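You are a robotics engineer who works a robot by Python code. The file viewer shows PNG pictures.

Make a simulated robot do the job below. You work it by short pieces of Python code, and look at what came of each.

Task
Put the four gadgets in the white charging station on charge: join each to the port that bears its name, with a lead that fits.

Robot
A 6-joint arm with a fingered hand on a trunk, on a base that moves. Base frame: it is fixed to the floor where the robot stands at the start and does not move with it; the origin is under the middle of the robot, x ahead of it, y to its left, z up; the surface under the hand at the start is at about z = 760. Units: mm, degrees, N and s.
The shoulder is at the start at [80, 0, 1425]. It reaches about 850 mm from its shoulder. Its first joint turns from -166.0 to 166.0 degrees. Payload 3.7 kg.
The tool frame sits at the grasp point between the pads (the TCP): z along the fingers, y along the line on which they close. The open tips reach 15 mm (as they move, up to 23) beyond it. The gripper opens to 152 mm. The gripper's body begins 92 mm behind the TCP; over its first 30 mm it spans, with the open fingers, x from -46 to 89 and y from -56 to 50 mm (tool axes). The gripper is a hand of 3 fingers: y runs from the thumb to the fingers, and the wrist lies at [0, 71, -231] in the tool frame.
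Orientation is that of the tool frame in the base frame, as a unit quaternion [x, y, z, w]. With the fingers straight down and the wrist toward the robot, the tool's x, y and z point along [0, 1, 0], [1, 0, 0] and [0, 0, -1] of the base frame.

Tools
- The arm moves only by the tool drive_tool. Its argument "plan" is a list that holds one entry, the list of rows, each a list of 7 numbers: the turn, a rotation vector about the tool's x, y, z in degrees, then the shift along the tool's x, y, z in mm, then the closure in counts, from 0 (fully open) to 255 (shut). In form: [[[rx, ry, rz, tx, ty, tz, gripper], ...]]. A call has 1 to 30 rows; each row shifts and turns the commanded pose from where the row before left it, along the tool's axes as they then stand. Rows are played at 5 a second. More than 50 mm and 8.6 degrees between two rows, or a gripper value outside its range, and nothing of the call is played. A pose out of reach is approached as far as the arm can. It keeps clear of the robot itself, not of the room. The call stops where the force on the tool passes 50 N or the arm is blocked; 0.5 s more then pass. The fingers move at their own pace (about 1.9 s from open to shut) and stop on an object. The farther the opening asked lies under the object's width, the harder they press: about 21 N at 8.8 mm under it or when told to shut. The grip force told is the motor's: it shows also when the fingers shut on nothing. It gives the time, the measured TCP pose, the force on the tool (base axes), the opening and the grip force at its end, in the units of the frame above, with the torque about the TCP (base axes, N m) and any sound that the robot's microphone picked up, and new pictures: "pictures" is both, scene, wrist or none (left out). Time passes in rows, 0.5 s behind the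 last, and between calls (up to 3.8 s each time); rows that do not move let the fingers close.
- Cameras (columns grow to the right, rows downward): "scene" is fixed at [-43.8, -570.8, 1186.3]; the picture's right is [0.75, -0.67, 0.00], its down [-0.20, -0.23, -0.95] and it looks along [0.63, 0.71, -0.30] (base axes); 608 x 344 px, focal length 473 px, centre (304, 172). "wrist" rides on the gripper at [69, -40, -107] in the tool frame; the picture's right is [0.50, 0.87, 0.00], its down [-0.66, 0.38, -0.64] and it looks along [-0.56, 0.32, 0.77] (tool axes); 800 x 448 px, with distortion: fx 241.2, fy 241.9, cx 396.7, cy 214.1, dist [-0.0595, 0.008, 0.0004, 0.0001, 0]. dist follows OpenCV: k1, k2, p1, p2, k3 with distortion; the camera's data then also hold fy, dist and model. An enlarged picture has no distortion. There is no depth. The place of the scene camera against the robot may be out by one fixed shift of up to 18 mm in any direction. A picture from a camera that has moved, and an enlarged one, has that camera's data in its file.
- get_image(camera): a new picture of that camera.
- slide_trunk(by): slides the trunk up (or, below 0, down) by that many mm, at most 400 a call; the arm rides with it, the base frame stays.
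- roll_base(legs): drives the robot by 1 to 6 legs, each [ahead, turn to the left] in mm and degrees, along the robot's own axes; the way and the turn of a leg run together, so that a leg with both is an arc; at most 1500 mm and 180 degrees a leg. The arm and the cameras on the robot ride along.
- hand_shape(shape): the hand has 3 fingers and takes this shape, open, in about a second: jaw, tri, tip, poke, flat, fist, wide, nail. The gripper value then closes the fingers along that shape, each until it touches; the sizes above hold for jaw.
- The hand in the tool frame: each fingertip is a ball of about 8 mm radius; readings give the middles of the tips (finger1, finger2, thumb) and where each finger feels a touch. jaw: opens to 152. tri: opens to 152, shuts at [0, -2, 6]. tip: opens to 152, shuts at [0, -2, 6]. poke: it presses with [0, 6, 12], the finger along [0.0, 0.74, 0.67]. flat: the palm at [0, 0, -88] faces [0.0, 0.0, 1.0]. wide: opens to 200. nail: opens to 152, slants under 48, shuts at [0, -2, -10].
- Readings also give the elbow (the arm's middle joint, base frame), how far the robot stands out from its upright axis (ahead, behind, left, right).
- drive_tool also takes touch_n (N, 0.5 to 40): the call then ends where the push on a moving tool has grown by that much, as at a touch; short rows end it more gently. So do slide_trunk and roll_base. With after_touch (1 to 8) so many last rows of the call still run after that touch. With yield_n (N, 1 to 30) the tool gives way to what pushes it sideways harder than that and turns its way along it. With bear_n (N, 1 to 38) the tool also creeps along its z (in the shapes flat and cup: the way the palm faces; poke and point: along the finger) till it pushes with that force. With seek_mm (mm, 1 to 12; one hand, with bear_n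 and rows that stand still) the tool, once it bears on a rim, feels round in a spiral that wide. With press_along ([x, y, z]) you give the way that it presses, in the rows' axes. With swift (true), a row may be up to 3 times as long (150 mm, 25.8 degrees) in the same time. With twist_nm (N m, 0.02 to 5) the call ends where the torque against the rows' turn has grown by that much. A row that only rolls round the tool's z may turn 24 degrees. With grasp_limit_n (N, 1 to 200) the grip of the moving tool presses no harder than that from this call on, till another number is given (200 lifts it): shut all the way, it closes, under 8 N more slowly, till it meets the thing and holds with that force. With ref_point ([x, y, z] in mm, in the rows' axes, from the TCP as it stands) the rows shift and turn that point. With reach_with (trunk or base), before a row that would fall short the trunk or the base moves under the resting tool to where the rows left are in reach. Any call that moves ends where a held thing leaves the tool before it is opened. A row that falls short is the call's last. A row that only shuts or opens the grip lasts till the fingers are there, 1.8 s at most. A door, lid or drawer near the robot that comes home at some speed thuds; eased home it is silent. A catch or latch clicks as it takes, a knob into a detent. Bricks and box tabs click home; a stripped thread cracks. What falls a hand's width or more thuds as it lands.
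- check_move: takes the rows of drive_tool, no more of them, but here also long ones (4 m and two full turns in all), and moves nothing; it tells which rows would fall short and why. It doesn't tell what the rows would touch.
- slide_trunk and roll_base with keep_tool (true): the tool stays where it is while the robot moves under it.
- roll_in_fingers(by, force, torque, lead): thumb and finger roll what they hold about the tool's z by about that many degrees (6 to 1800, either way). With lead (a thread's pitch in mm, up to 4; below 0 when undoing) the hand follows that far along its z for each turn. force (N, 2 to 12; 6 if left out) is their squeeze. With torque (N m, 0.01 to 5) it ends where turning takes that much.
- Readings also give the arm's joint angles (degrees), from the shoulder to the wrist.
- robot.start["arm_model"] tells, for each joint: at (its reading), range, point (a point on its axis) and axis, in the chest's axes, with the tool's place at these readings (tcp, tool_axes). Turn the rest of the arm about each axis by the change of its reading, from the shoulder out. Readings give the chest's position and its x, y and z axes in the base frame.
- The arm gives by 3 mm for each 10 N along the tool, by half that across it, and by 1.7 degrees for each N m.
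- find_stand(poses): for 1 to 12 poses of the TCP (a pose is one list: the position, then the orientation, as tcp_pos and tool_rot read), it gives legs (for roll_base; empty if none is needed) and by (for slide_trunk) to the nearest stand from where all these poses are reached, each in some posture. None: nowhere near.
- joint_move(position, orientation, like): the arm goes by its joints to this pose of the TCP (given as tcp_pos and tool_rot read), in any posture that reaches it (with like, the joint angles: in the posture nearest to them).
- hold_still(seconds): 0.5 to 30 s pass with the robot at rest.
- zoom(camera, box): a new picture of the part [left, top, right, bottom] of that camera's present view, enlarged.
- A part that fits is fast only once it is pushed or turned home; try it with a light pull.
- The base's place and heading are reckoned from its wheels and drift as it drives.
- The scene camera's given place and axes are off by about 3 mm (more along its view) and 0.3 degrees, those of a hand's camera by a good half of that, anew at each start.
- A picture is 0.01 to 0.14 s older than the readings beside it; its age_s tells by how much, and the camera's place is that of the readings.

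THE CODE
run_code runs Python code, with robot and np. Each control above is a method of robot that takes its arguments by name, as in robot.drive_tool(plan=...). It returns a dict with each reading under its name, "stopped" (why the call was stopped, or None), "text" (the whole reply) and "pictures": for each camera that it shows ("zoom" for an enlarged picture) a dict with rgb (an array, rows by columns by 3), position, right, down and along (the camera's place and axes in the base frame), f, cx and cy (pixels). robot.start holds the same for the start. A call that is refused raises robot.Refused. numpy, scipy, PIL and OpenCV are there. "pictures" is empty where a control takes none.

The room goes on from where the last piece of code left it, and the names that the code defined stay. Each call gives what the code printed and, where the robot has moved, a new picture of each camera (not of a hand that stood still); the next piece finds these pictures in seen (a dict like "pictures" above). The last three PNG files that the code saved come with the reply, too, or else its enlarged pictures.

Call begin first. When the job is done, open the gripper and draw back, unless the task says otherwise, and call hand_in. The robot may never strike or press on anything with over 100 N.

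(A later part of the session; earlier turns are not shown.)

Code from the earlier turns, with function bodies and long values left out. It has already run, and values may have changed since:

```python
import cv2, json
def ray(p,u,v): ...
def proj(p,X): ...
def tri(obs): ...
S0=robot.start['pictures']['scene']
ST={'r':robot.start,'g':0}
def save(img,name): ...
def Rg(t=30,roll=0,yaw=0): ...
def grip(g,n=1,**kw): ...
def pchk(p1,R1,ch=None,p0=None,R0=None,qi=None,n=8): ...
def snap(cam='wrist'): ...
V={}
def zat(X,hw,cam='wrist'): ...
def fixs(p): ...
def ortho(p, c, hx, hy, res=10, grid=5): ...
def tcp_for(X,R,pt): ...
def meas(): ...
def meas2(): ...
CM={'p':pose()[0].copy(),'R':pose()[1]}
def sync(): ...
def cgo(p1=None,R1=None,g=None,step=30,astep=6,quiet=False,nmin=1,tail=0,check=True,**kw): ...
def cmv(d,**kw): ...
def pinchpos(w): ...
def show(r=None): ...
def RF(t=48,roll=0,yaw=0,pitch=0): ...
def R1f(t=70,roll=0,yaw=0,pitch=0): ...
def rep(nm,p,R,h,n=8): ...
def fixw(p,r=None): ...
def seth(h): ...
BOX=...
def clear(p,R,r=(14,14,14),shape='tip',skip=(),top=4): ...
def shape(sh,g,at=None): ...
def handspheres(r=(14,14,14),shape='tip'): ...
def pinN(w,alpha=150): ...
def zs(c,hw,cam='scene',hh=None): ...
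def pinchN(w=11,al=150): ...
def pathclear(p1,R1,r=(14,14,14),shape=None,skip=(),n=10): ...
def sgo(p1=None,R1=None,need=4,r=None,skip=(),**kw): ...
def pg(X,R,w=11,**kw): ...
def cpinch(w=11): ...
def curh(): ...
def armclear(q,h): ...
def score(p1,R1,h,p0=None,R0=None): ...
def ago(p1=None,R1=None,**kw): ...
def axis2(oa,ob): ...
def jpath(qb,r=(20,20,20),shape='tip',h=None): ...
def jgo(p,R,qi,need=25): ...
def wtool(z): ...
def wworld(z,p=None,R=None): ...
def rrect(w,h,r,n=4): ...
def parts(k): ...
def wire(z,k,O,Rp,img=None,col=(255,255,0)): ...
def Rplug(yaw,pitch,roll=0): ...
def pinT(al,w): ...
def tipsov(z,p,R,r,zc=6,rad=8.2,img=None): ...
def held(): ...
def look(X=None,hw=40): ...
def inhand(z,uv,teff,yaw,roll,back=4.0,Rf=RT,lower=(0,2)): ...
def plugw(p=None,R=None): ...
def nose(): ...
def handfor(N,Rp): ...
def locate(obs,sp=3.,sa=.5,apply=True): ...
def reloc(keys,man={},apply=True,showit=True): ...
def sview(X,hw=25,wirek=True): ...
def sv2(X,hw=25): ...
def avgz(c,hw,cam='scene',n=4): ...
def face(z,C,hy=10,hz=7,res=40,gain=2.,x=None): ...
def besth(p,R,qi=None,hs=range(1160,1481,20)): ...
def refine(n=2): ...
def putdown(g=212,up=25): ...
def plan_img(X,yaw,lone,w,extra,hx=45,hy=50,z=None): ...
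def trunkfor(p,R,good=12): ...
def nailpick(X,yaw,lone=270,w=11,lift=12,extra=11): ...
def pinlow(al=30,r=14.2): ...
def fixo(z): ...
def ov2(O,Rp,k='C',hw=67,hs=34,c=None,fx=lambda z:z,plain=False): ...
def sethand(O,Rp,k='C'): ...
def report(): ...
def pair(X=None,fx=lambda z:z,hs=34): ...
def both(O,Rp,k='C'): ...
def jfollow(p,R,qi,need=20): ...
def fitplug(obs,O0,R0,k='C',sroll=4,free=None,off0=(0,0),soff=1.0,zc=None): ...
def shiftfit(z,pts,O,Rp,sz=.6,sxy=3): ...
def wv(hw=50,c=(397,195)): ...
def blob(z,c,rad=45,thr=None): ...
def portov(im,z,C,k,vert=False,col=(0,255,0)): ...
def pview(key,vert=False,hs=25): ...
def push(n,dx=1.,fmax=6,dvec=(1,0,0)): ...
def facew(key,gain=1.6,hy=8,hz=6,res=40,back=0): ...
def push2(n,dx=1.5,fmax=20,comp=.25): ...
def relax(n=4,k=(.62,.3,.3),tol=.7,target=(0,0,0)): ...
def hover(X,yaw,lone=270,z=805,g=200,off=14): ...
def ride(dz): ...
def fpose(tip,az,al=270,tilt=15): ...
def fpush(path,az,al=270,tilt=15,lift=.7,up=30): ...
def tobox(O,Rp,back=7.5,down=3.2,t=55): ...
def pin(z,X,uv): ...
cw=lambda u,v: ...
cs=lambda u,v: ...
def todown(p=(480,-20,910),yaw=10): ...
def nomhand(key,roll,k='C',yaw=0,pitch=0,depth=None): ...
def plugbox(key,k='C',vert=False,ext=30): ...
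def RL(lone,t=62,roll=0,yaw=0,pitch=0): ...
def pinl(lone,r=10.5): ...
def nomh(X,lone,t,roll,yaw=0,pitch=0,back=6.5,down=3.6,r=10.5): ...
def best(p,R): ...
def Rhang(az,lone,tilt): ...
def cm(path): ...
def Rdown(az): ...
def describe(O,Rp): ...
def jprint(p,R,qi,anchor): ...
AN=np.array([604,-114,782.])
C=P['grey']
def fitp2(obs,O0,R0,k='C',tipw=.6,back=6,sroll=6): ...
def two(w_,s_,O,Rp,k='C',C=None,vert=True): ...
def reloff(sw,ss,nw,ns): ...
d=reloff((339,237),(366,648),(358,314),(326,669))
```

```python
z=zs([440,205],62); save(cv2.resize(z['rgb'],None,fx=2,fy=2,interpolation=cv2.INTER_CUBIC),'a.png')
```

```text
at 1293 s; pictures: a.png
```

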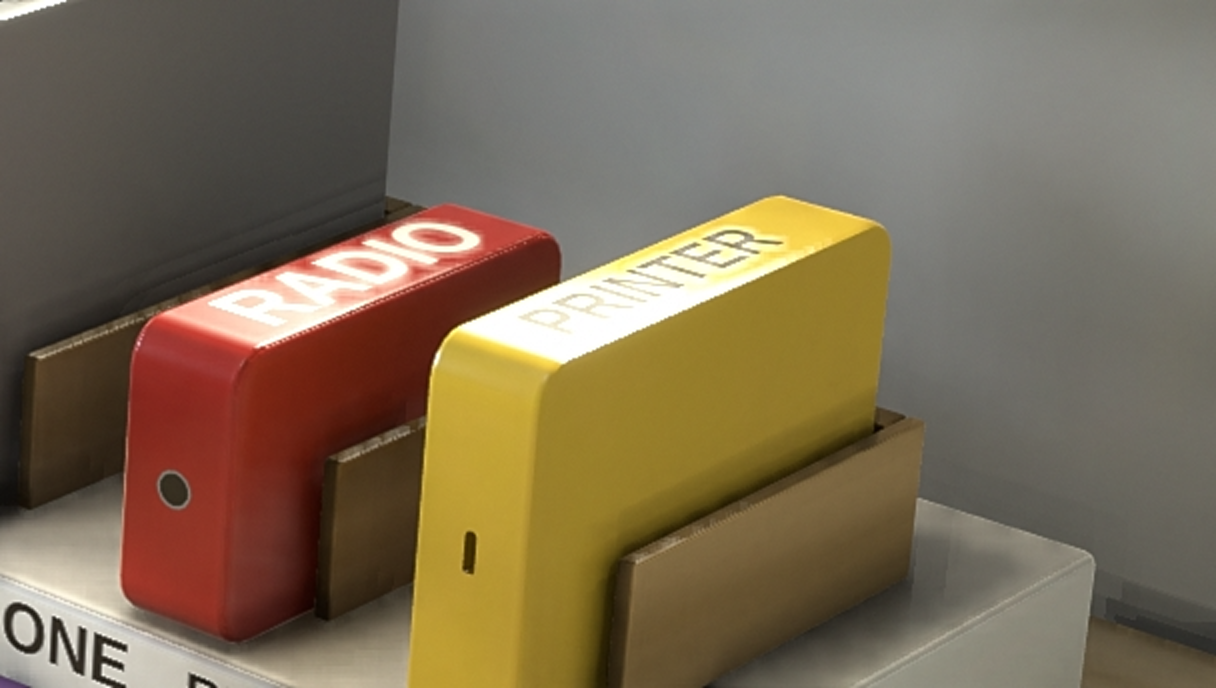

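```python
zf=fixs(z)
def onplane(z,u,v,ax,val):
    o,d=ray(z,u,v); return o+d*(val-o[ax])/d[ax]
print('grey wall top',onplane(zf,388/2,212/2,1,-20),'grey divider front top',onplane(zf,35/2,357/2,1,-25),'yellow wall',onplane(zf,922/2,421/2,1,-164),onplane(zf,635/2,562/2,1,-164))
push(4,.8,3.5); pview('grey',vert=True,hs=18)
```

```text
grey wall top [793.22 -20.   837.9 ] grey divider front top [664.81 -25.   839.07] yellow wall [ 765.89 -164.    839.01] [ 665.18 -164.    839.27]
0 p [601.4, -15.1, 856.2] F [-2.   -0.11  0.06] w 5.7 gf 5.9  {}
1 p [600.9, -14.5, 855.2] F [-3.17  0.05  0.36] w 5.7 gf 5.9  {}
2 p [601.4, -14.1, 855.2] F [-4.68 -0.11 -0.15] w 5.8 gf 6.0  {}
at 1295 s; pictures: scene, wrist, a.png
```

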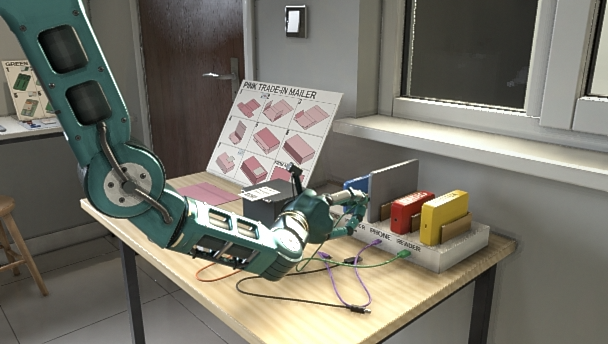

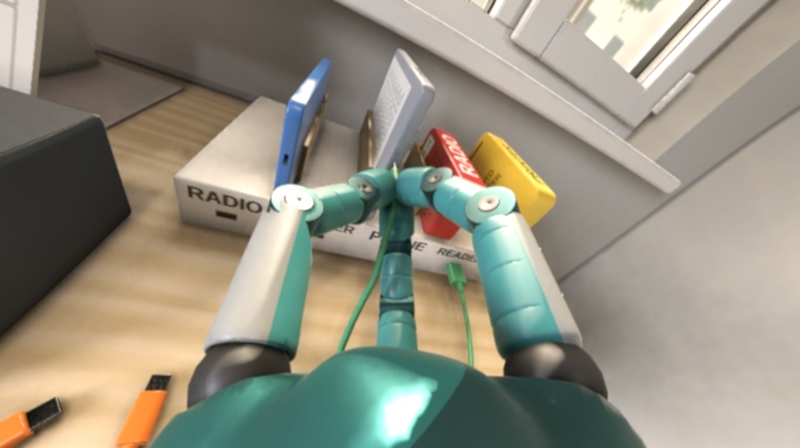

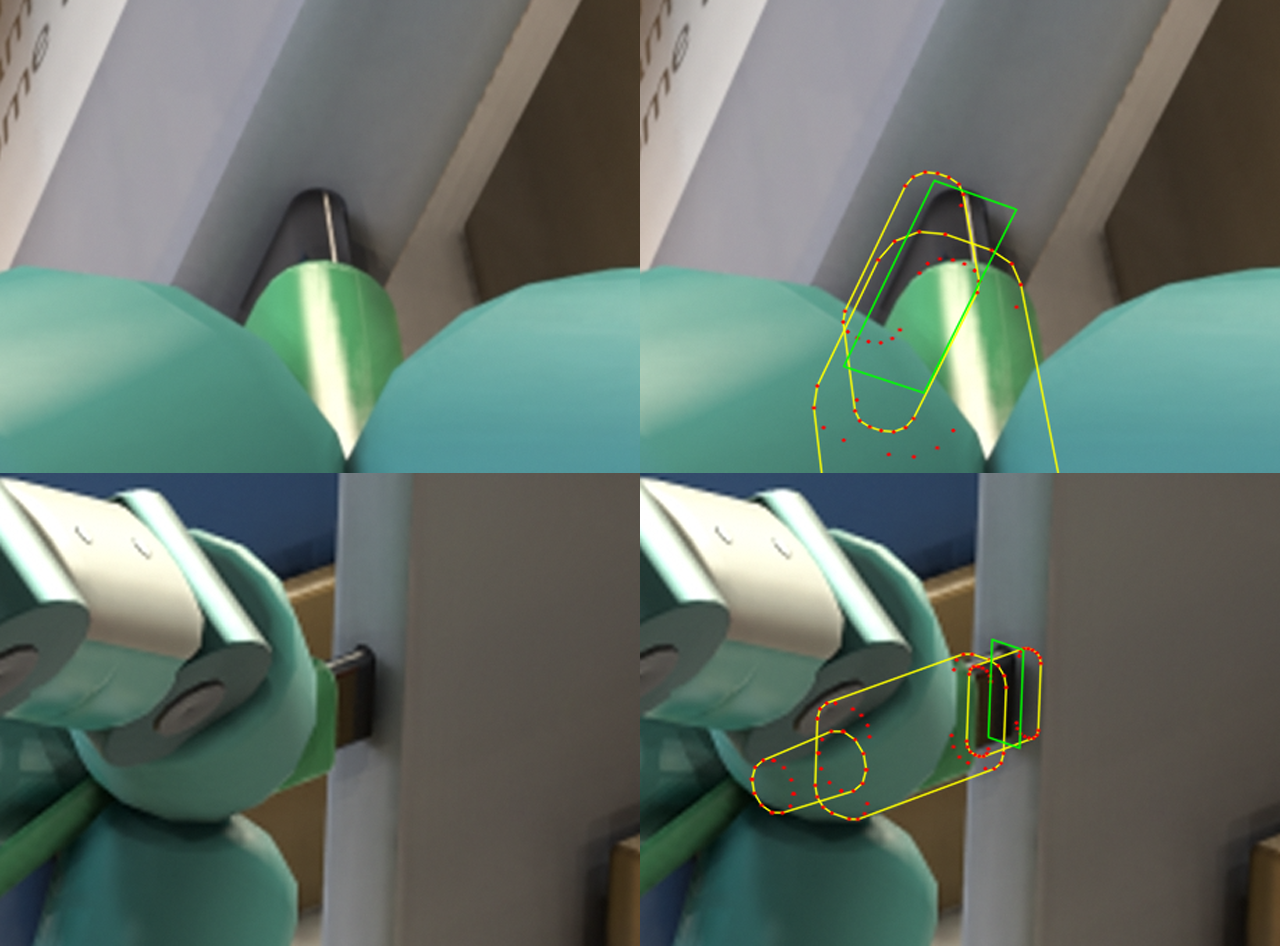

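```python
grip(255,3,grasp_limit_n=13); show()
r=push2(7,1.3,fmax=10,comp=.1); pview('grey',vert=True,hs=18)
```

```text
z [601.8, -14.8, 856.0] F [-4.65, -0.03, 0.05] w 5.1 gf 12.6 tips [[7.1, 4.1, 4.8], [-8.6, 5.3, 4.9], [-0.3, -8.0, 4.4]] touch [[1.7, 1.4, 5.8], [-3.0, 2.0, 6.2], [-1.3, -2.1, 6.0]] 
0 p [602.1, -14.6, 855.9] F [-5.07  0.03 -0.1 ] w 5.2 gf 13.0  
1 p [602.7, -14.8, 856.0] F [-7.46 -0.1   0.07] w 5.6 gf 12.2  
2 p [602.8, -14.5, 855.7] F [-8.26 -0.22  0.22] w 5.7 gf 12.5  
3 p [603.8, -16.3, 856.3] F [-9.97 -0.2   0.32] w 5.7 gf 13.1  
4 p [603.2, -14.8, 856.2] F [-10.87  -1.12   0.72] w 6.1 gf 12.7
at 1301 s; pictures: scene, wrist, a.png
```

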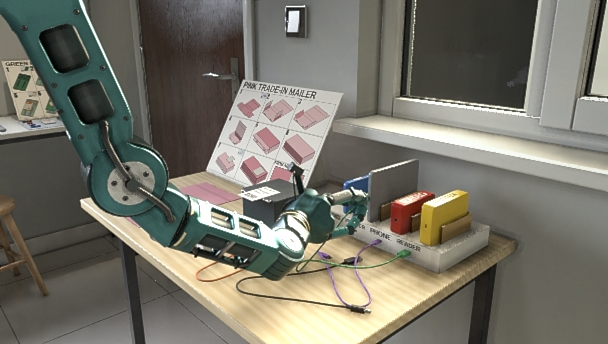

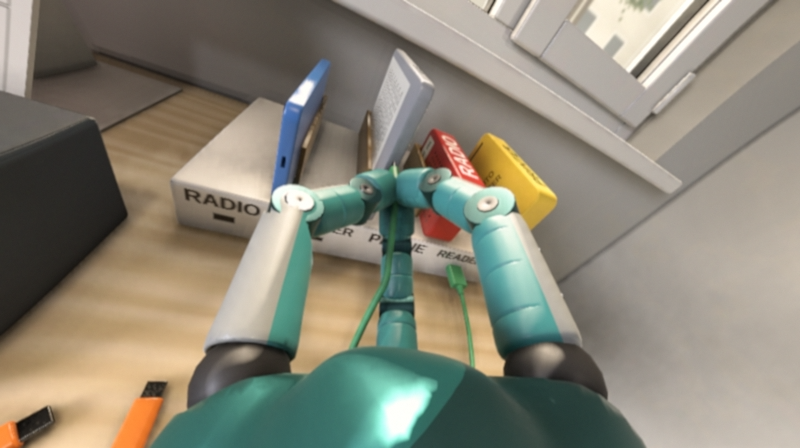

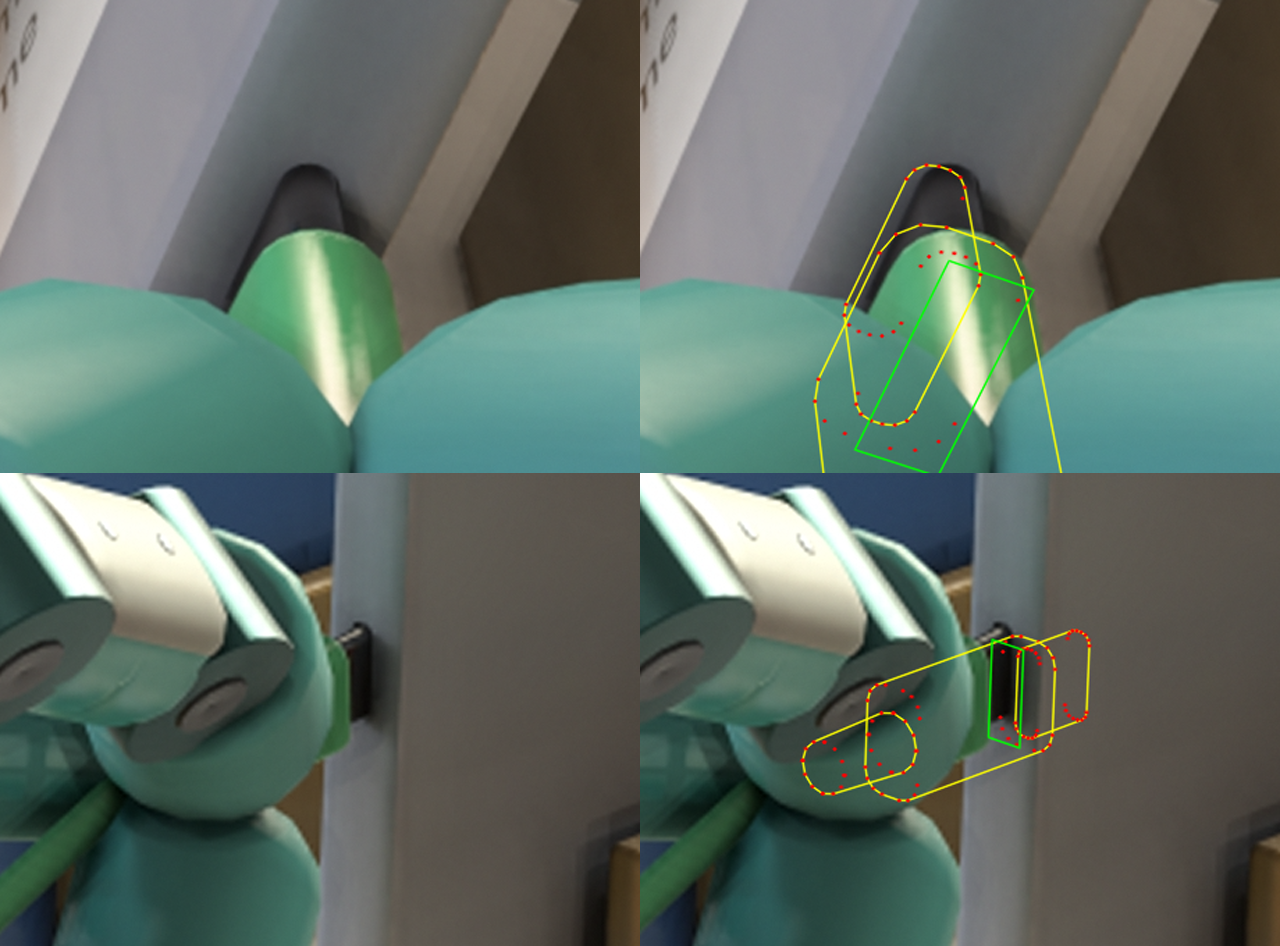

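```python
relax(3,k=(.6,0,0),target=[-3,0,0]); pview('grey',vert=True,hs=18); show()
```

```text
F [-5.41, -1.18, 0.45]  
  F [-2.13, -0.27, -0.14]  
  F [-3.27, -0.19, -0.42]  
z [603.7, -14.7, 856.7] F [-3.27, -0.19, -0.42] w 4.5 gf 13.5 tips [[5.8, 3.1, 4.6], [-7.6, 4.0, 4.5], [-0.3, -8.0, 4.4]] touch [[4.6, 0.5, 12.2], [-2.6, 1.5, 7.6], [-0.2, -2.2, 5.9]]
at 1304 s; pictures: scene, wrist, a.png
```

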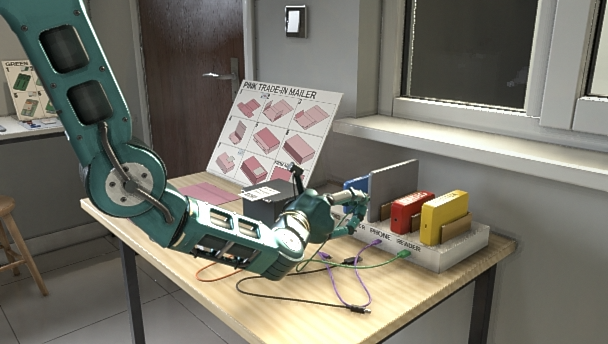

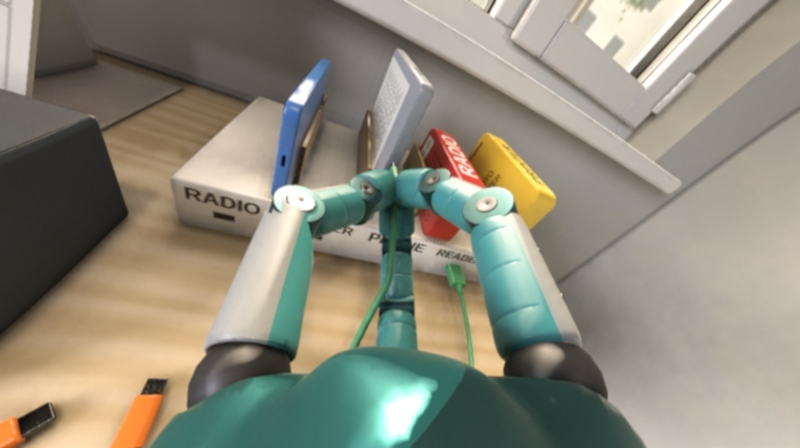

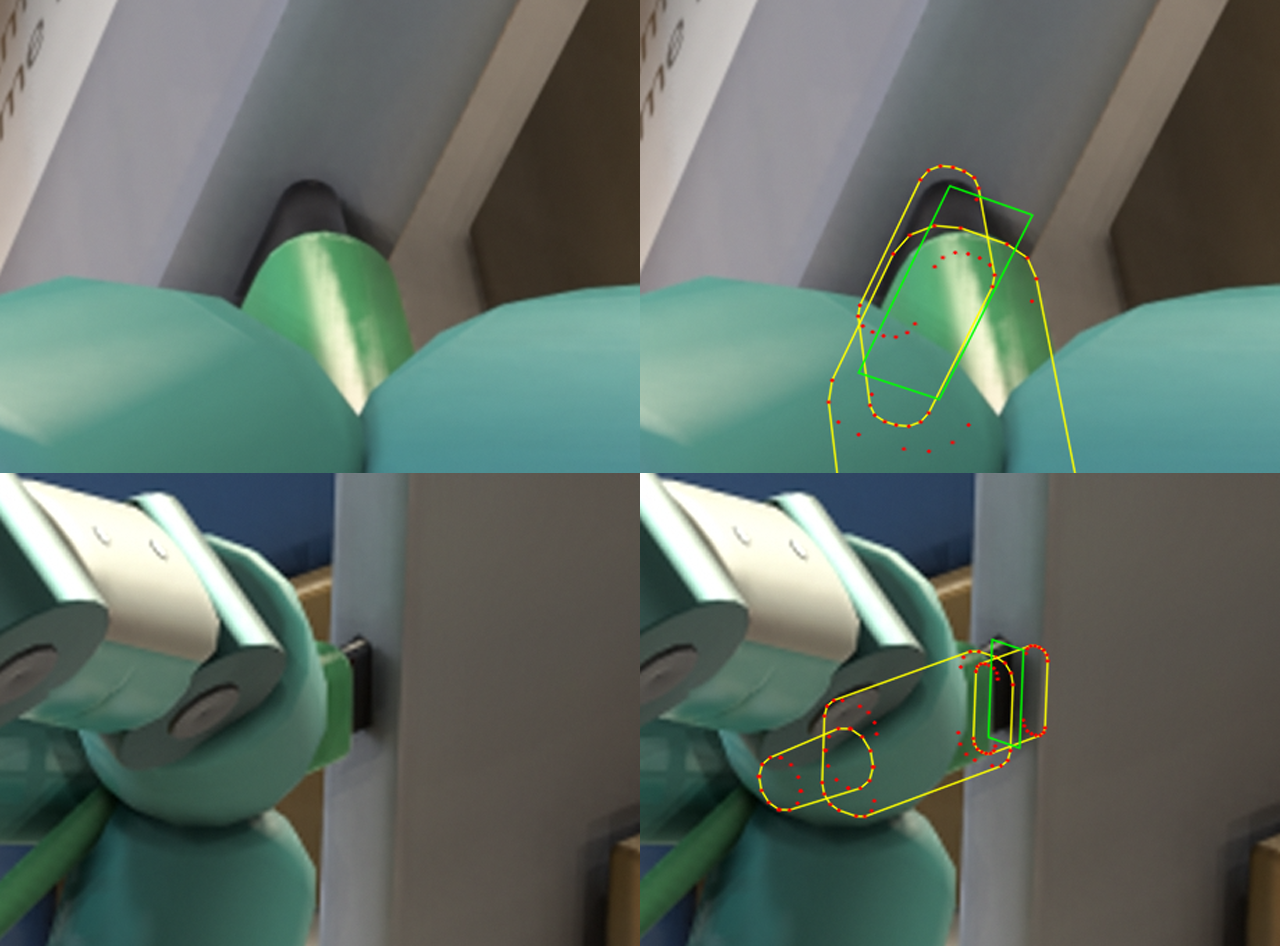

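```python
def swing(Cp,yaw=0,pitch=0,roll=0,d=(0,0,0),n=3):
    Q=Rplug(yaw,pitch,roll); p=Cp+Q.apply(CM['p']-Cp)+d; R=Q*CM['R']
    r=cgo(p,R,step=1,astep=1,quiet=True,tail=3,check=False); print('F',r['mean force'],r['tcp_pos'],r['grip_width'],r.get('heard',''),r['stopped'] or '')
Cp=CM['p']+CM['R'].apply([0,0,33.])
print(pchk(CM['p'],Rplug(-3,-6,0)*CM['R']))
swing(Cp,-1.5,-3,d=[0,0,-.7]); swing(Cp,-1.5,-3,d=[0,0,-.7])
pview('grey',vert=True,hs=18)
```

```text
(array([  9.44,   4.54,  63.78, 112.39, -44.14, -23.36]), np.float64(45.631402138076865), np.float64(6.571418924395299e-13))
F [-1.85, 0.11, -0.29] [603.7, -13.9, 858.0] 5.0  
F [-3.02, -0.06, 0.9] [603.4, -14.2, 859.6] 4.0
at 1307 s; pictures: scene, wrist, a.png
```

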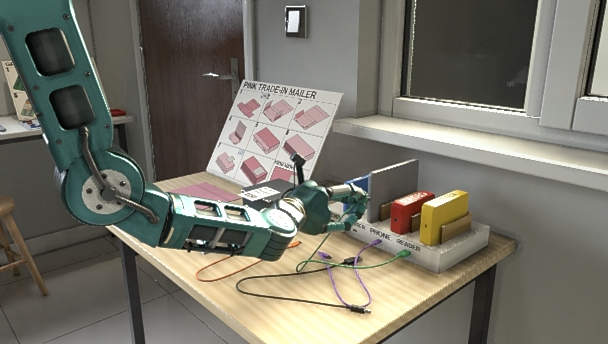

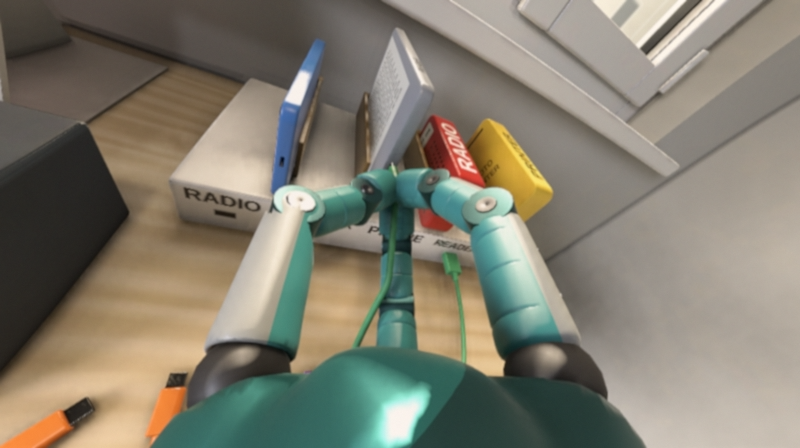

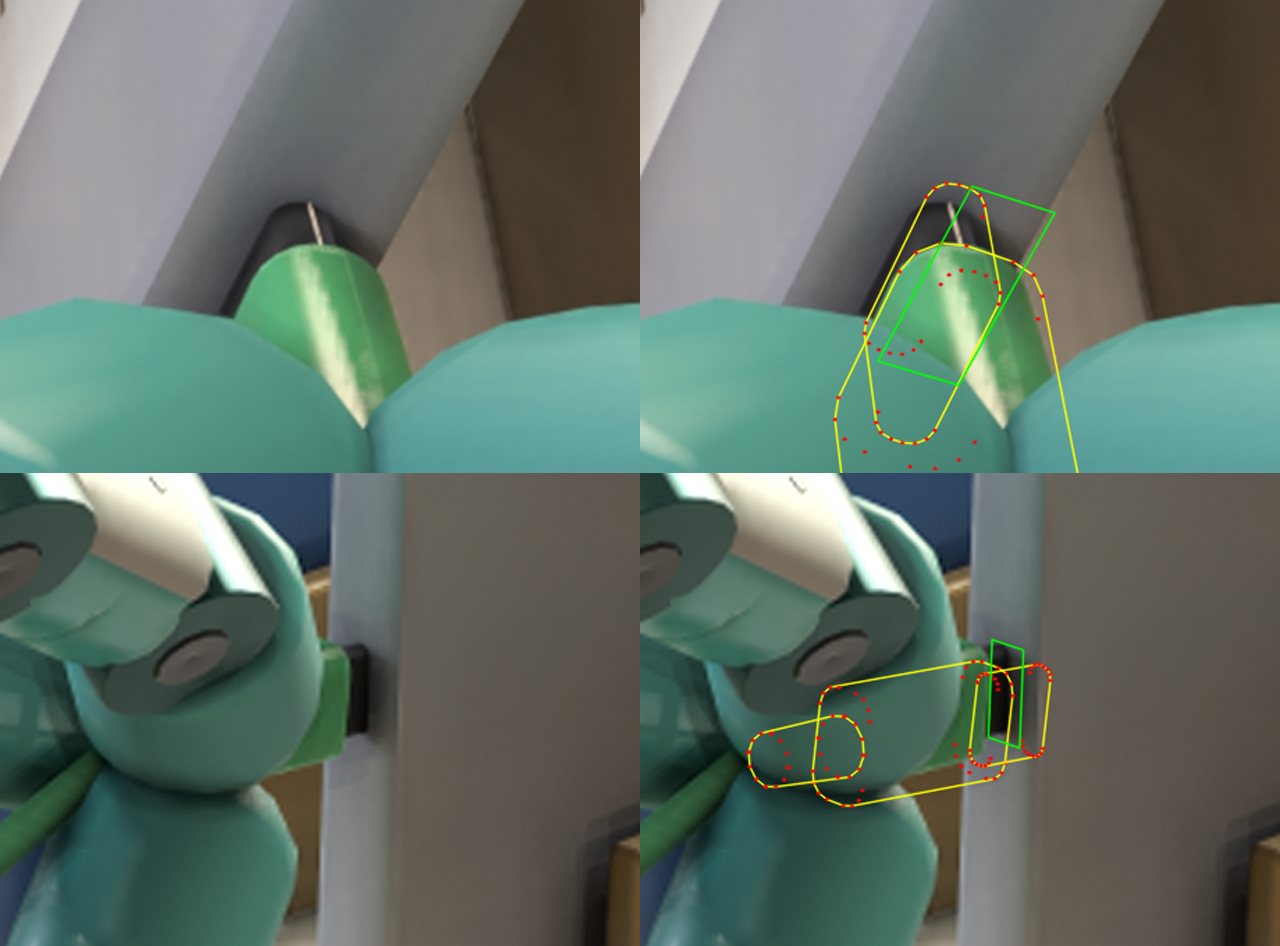

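```python
def push3(n,dx=1.3,fmax=20,fz=1.3,kz=.15,ky=.1):
    f=np.array(ST['r']['mean force'])
    for i in range(n):
        dv=np.clip([0,f[1]*ky,(f[2]-fz)*kz],-.4,.4)
        r=cmv(np.array([dx,dv[1],dv[2]]),tail=3,quiet=True); f=np.array(r['mean force'])
        print(i,'p',r['tcp_pos'],'F',f,'w',r['grip_width'],'gf',r['grip_force'],r['stopped'] or '',r.get('heard',''))
        if r['stopped'] or -f[0]>fmax or np.abs(f[1:]).max()>5 or 'heard' in r: break
    return r
r=push3(9,1.3,fmax=13); pview('grey',vert=True,hs=18)
```

```text
0 p [603.4, -14.4, 859.1] F [-4.97 -0.64  1.5 ] w 4.0 gf 13.2  
1 p [603.9, -15.2, 858.8] F [-7.28 -0.58  2.19] w 4.4 gf 12.7  
2 p [604.0, -15.6, 858.7] F [-9.61 -0.79  2.82] w 4.4 gf 12.4  
3 p [604.2, -15.4, 858.7] F [-10.64  -1.05   2.82] w 4.4 gf 12.6  
4 p [604.5, -14.1, 859.5] F [-12.65  -1.47   2.01] w 4.5 gf 12.6  
5 p [604.9, -14.4, 859.3] F [-14.3   -1.01   3.06] w 4.6 gf 13.2
at 1313 s; pictures: scene, wrist, a.png
```

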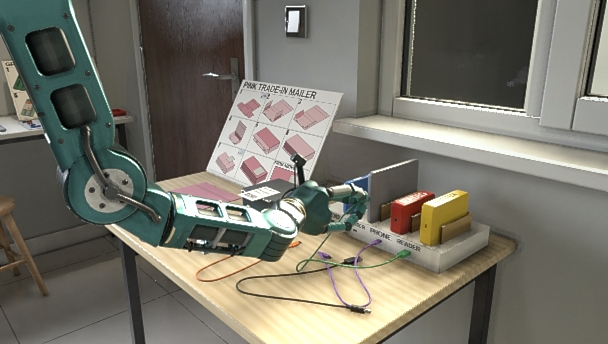

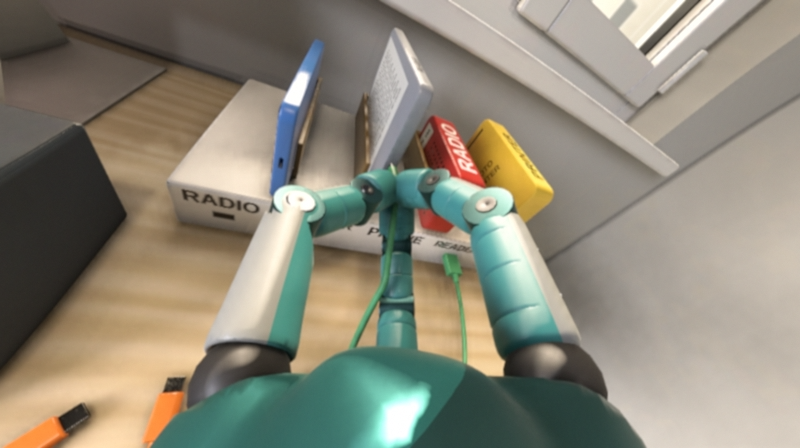

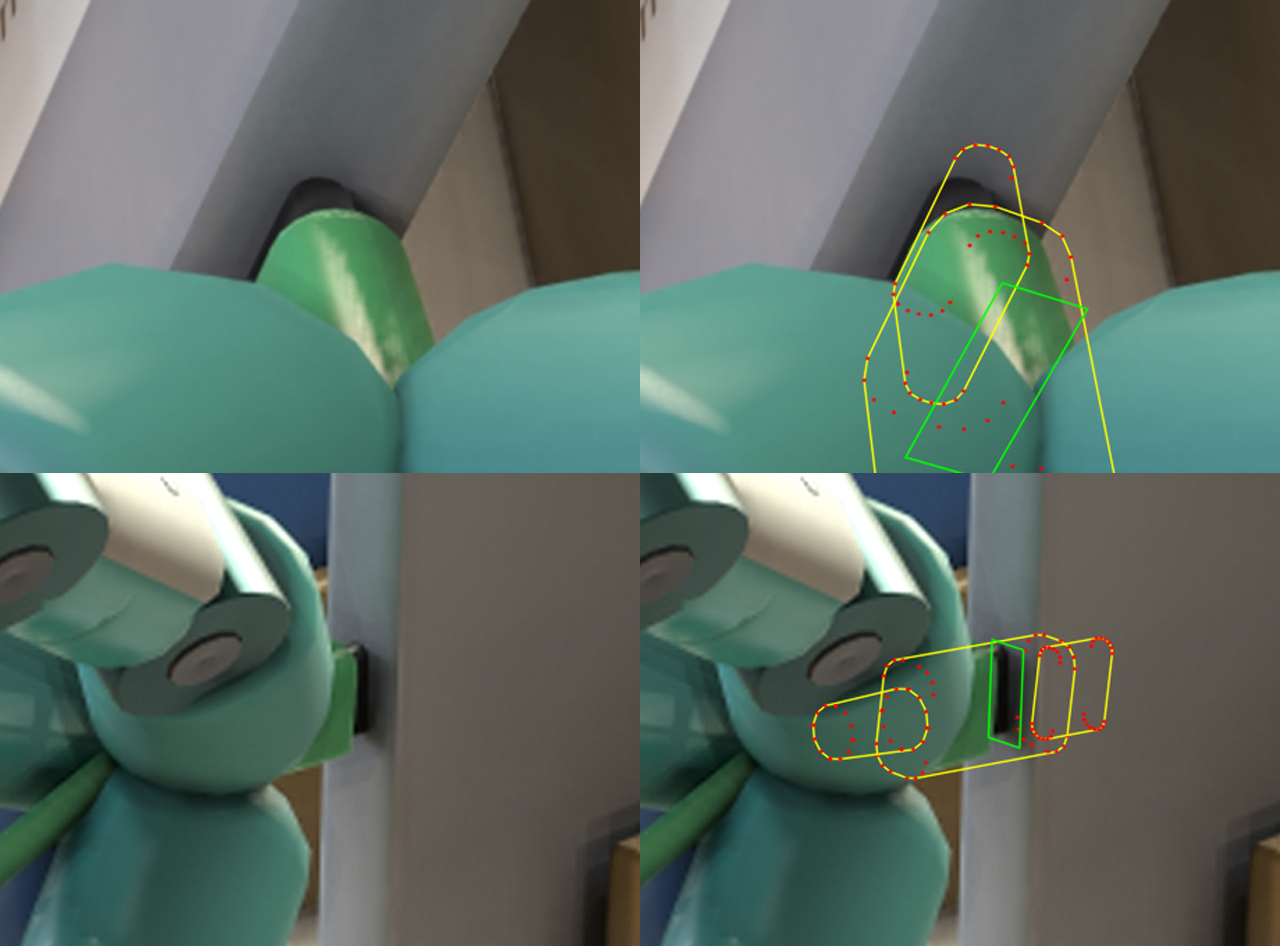

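```python
cmv([0,.6,0.2],quiet=True,tail=3); print(ST['r']['mean force'],ST['r'].get('heard',''))
r=push3(5,1.2,fmax=19,fz=2,ky=0); pview('grey',vert=True,hs=18)
```

```text
[-14.84, -2.02, 2.4] 
0 p [605.2, -15.3, 859.3] F [-17.26  -1.98   2.64] w 4.8 gf 12.9  
1 p [608.7, -15.0, 859.6] F [-13.9   -1.89   1.25] w 4.8 gf 12.8  snap
at 1316 s; pictures: scene, wrist, a.png
```

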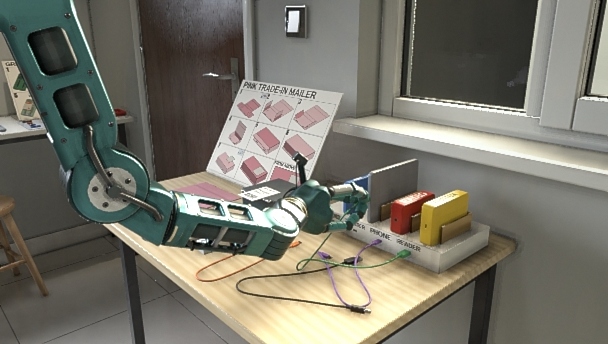

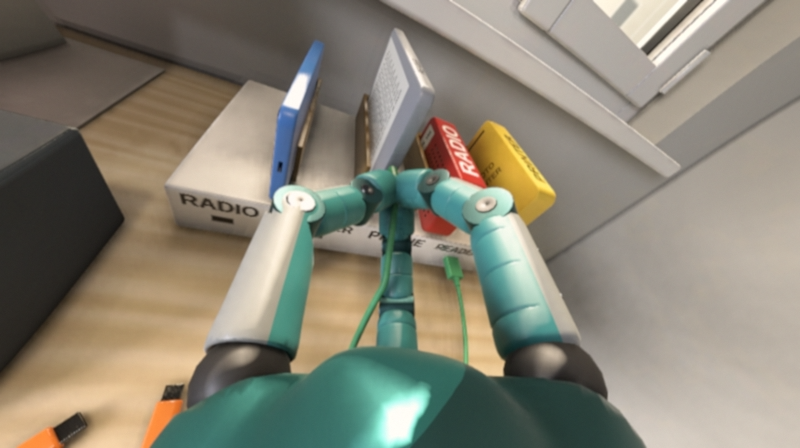

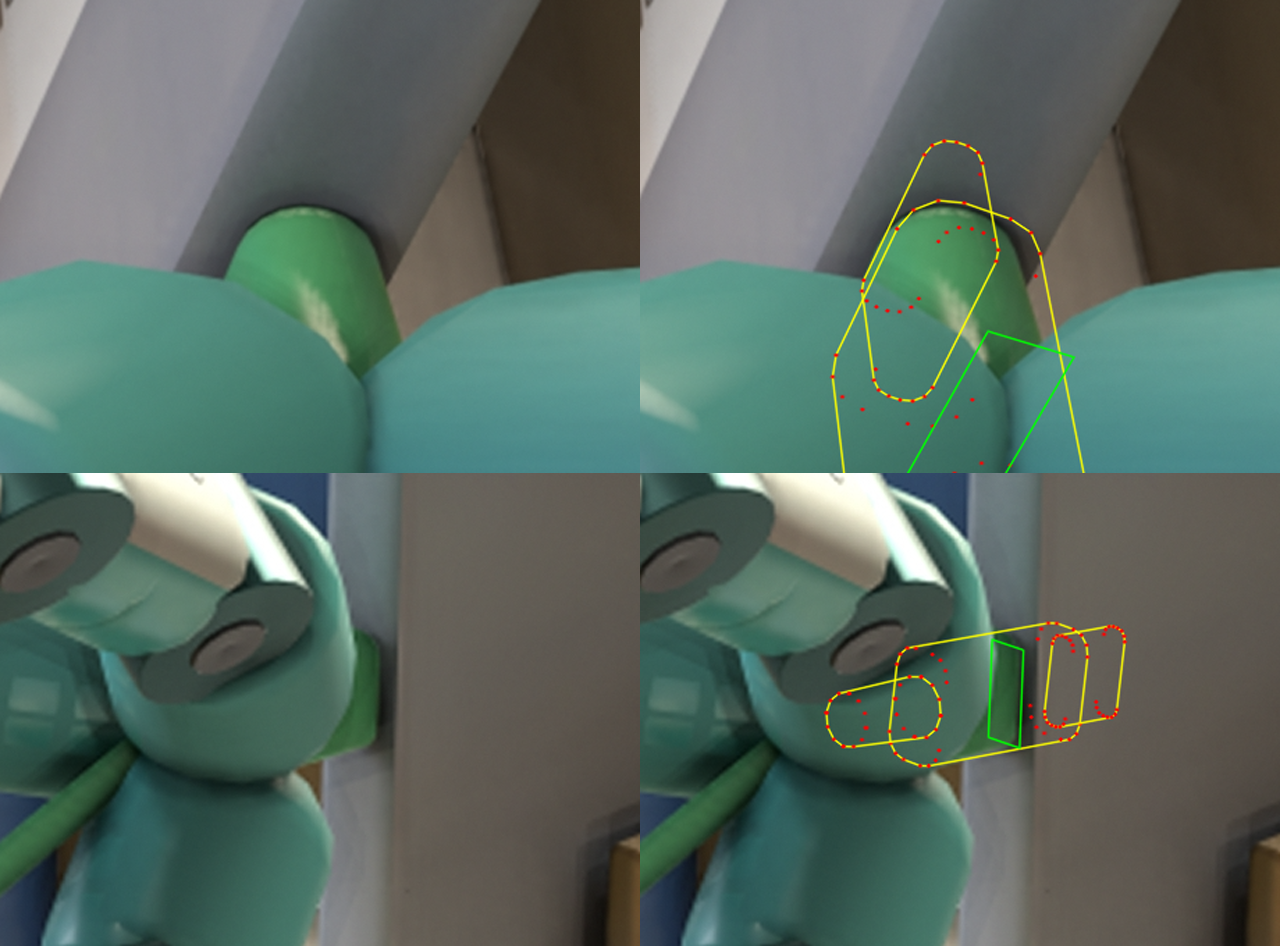

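```python
relax(4)
grip(205,3,grasp_limit_n=200); show(); sync()
r=cmv([-14,0,1],step=3,quiet=True,touch_n=1.5); show()
r=cmv([-12,-8,14],step=3,quiet=True,touch_n=1.5,tail=1); show()
save(zs(proj(fixs(S0),C+[-30,0,-10]),45)['rgb'],'a.png'); save(zs([397,230],130,'wrist')['rgb'],'b.png')
```

```text
F [-4.34, -0.66, -0.34]  
  F [-0.66, -0.08, -0.59]  
z [608.2, -14.9, 860.0] F [-0.12, 0.05, -0.12] w 31.2 gf 0.0 tips [[21.0, 12.1, 6.2], [-19.6, 12.1, 5.9], [-0.1, -22.6, 6.5]] touch None 
z [593.7, -15.6, 860.4] F [-0.1, 1.0, 0.8] w 31.2 gf 0.1 tips [[21.0, 12.1, 6.2], [-19.6, 12.1, 5.9], [-0.1, -22.6, 6.5]] touch None 
z [582.4, -22.3, 876.3] F [0.0, 0.7, -0.2] w 31.2 gf 0.0 tips [[21.0, 12.1, 6.2], [-19.6, 12.1, 5.9], [-0.1, -22.6, 6.5]] touch None
at 1323 s; pictures: scene, wrist, a.png, b.png
```

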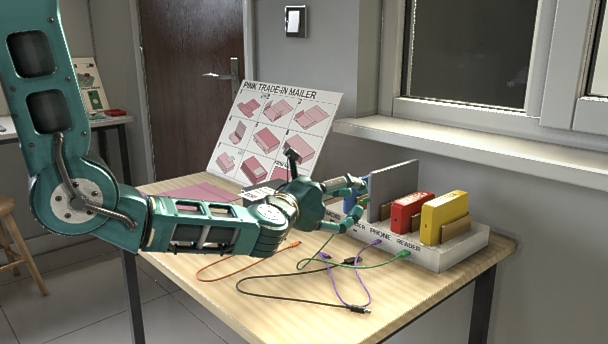

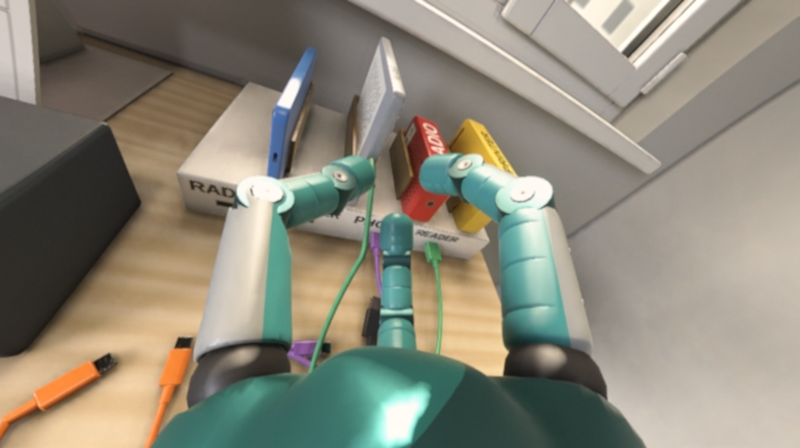

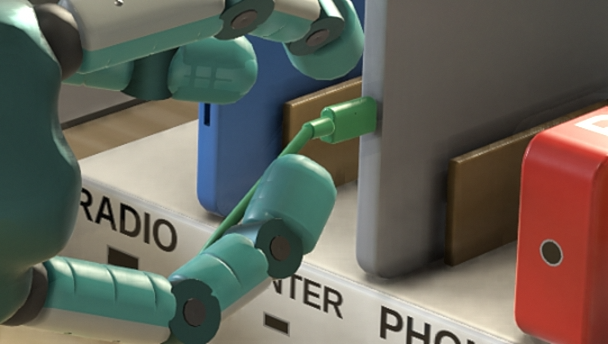

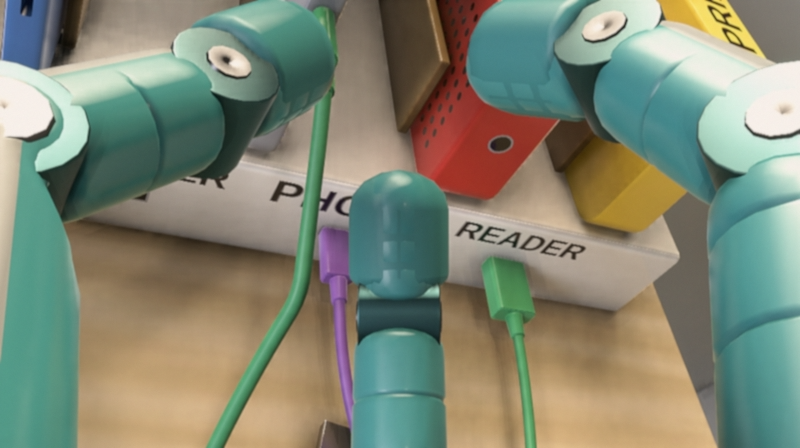

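```python
r=cmv([-20,-10,30],step=6,quiet=True,touch_n=2); print(r['stopped'])
r=ago([520,-45,930],RL(10,70),step=12,astep=4); print(r['stopped'])
ride(1440-curh()-60); print(CM['p'],curh())
q=jprint([470,-20,930],Rg(0,0,10),[0,15,80,-40,-95,-105],AN)
```

```text
None
None
[520.1 -44.1 967.8] 1379.2
goal [  -8.   17.  102.  -43. -111. -111.] 3.5455069326030406e-13
[520. -46. 968.] z [ 0.94 -0.   -0.34] gap [-0.32  0.34 -0.88] lead 215 [(114.5, 'grey', 'th0')]
[536. -28. 964.] z [ 0.96  0.08 -0.28] gap [-0.27 -0.1  -0.96] lead 213 [(97.9, 'grey', 'th0')]
[545.  -6. 957.] z [ 0.93  0.22 -0.28] gap [-0.14 -0.51 -0.85] lead 214 [(84.4, 'grey', 'f20')]
[547.  15. 943.] z [ 0.86  0.36 -0.36] gap [ 0.07 -0.78 -0.63] lead 214 [(78.9, 'grey', 'f20')]
[541.  27. 925.] z [ 0.73  0.46 -0.5 ] gap [ 0.3  -0.88 -0.36] lead 211 [(82.2, 'grey', 'f21')]
[528.  28. 910.] z [ 0.57  0.46 -0.68] gap [ 0.53 -0.84 -0.12] lead 206 [(87.5, 'grey', 'f21')]
[511.  17. 903.] z [ 0.38  0.37 -0.85] gap [ 0.72 -0.69  0.02] lead 201 [(98.7, 'grey', 'f21')]
[492.  -1. 909.] z [ 0.19  0.21 -0.96] gap [ 0.86 -0.5   0.06] lead 204 [(113.9, 'grey', 'f21')]
[470. -20. 930.] z [ 0.  0. -1.] gap [ 0.94 -0.34  0.  ] lead 221 [(133.8, 'grey', 'f22')]
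at 1327 s; pictures: scene, wrist
```

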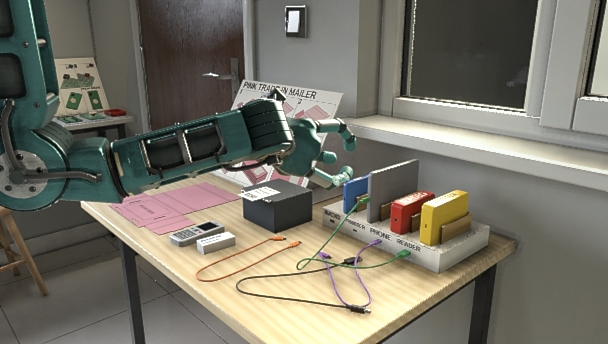

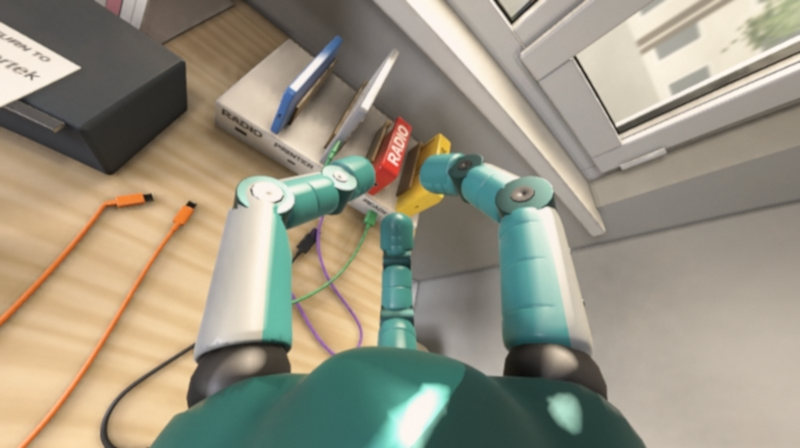

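```python
shape('nail',200); jfollow([470,-20,920],Rg(0,0,10),[0,15,80,-40,-95,-105]); refine(1)
BOX.update({'grey_b':([610,-19,852],[639,-11,864])})
V['s']=fixs(zs(proj(fixs(S0),np.array([510,-20,790.])),105)); save(cv2.resize(V['s']['rgb'],None,fx=2,fy=2,interpolation=cv2.INTER_CUBIC),'a.png')
ago([450,40,915],Rg(0,0,10),tail=1); refine(1); V['w']=wworld(snap('wrist'))
save(ortho(V['w'],[500,-20,762],140,170,res=3,grid=25),'b.png')
```

```text
jpath [  -8.   17.  100.  -43. -109. -110.] (((73.3, 'grey', 'f20'), 244, [545.0, 20.0, 933.0]), 232, 896.0)
q [  -7.7   16.8  100.5  -43.3 -109.  -110.3] miss [-1.3 -1.   1.5] []
refine [ 0.   -0.07 -0.23] [-0. -0. -0.]
trunk -> 1467
refine [ 0.27  0.1  -0.17] [0.   0.   0.06]
at 1346 s; pictures: scene, wrist, a.png, b.png
```

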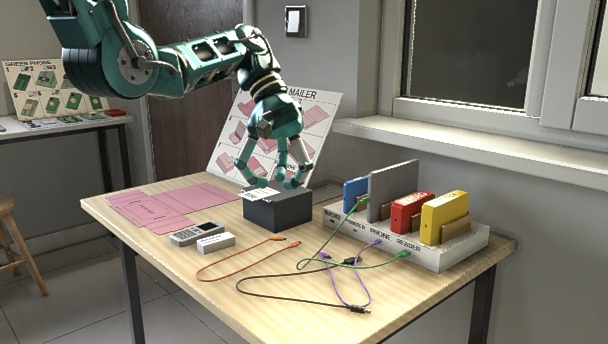

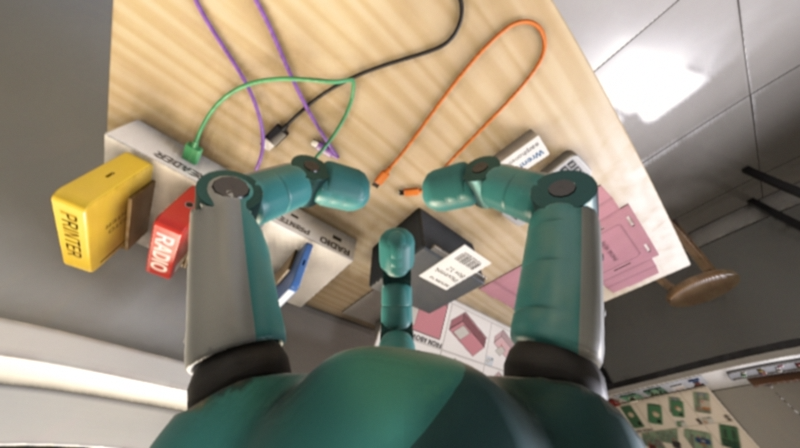

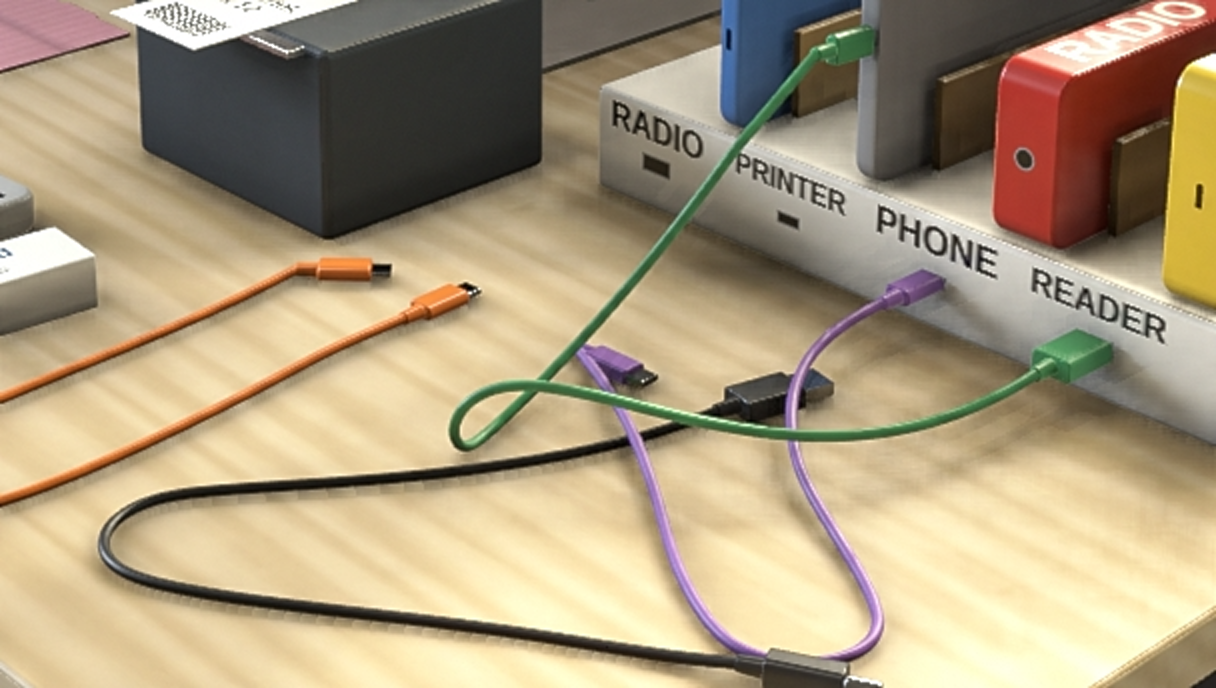

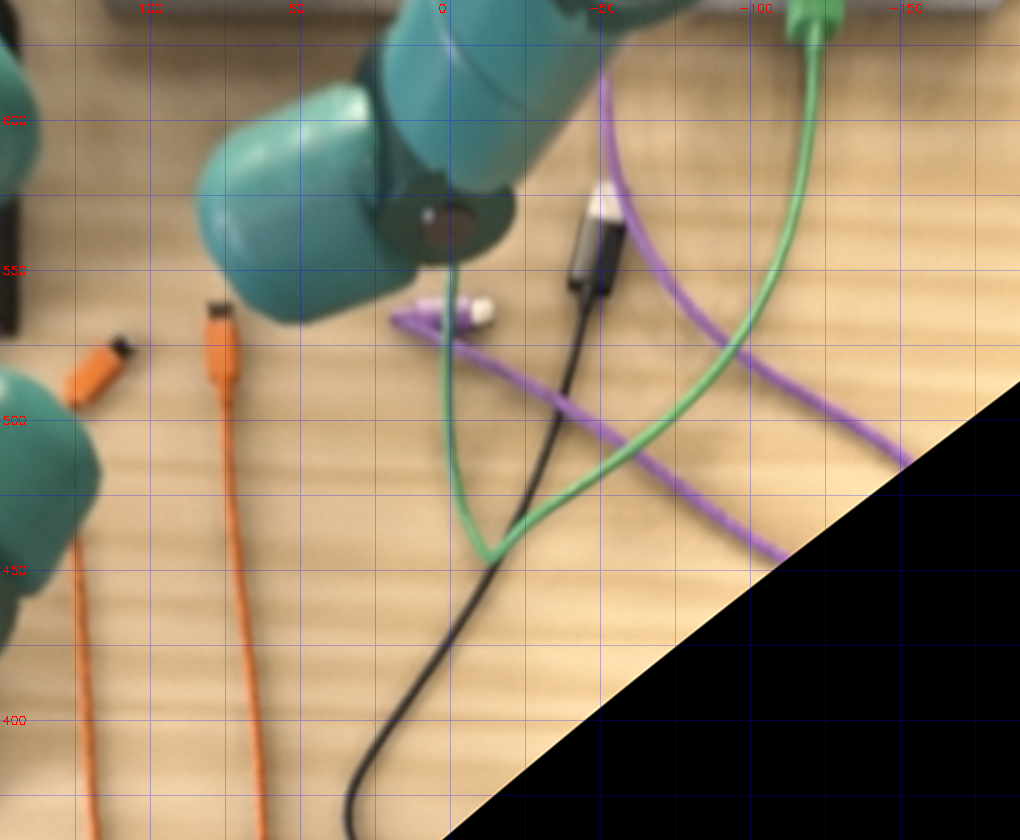

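```python
X=[460,-103]
print(best(np.array([460,-103,758.]),Rg(0,0,55)))
ago([450,-95,880],Rg(0,0,55),tail=1); hover(X,55,z=825)
z=wworld(zat([X[0],X[1],763],150)); V['m']=z
save(plan_img(X,55,270,3.3,14,hx=55,hy=60,z=z),'a.png')
```

```text
(33.0, 1440, [11.0, 10.0, 60.0, -27.0, -36.0, -139.0])
refine [ 1.75  0.25 -0.8 ] [0.   0.   0.03]
at 1350 s; pictures: scene, wrist, a.png
```

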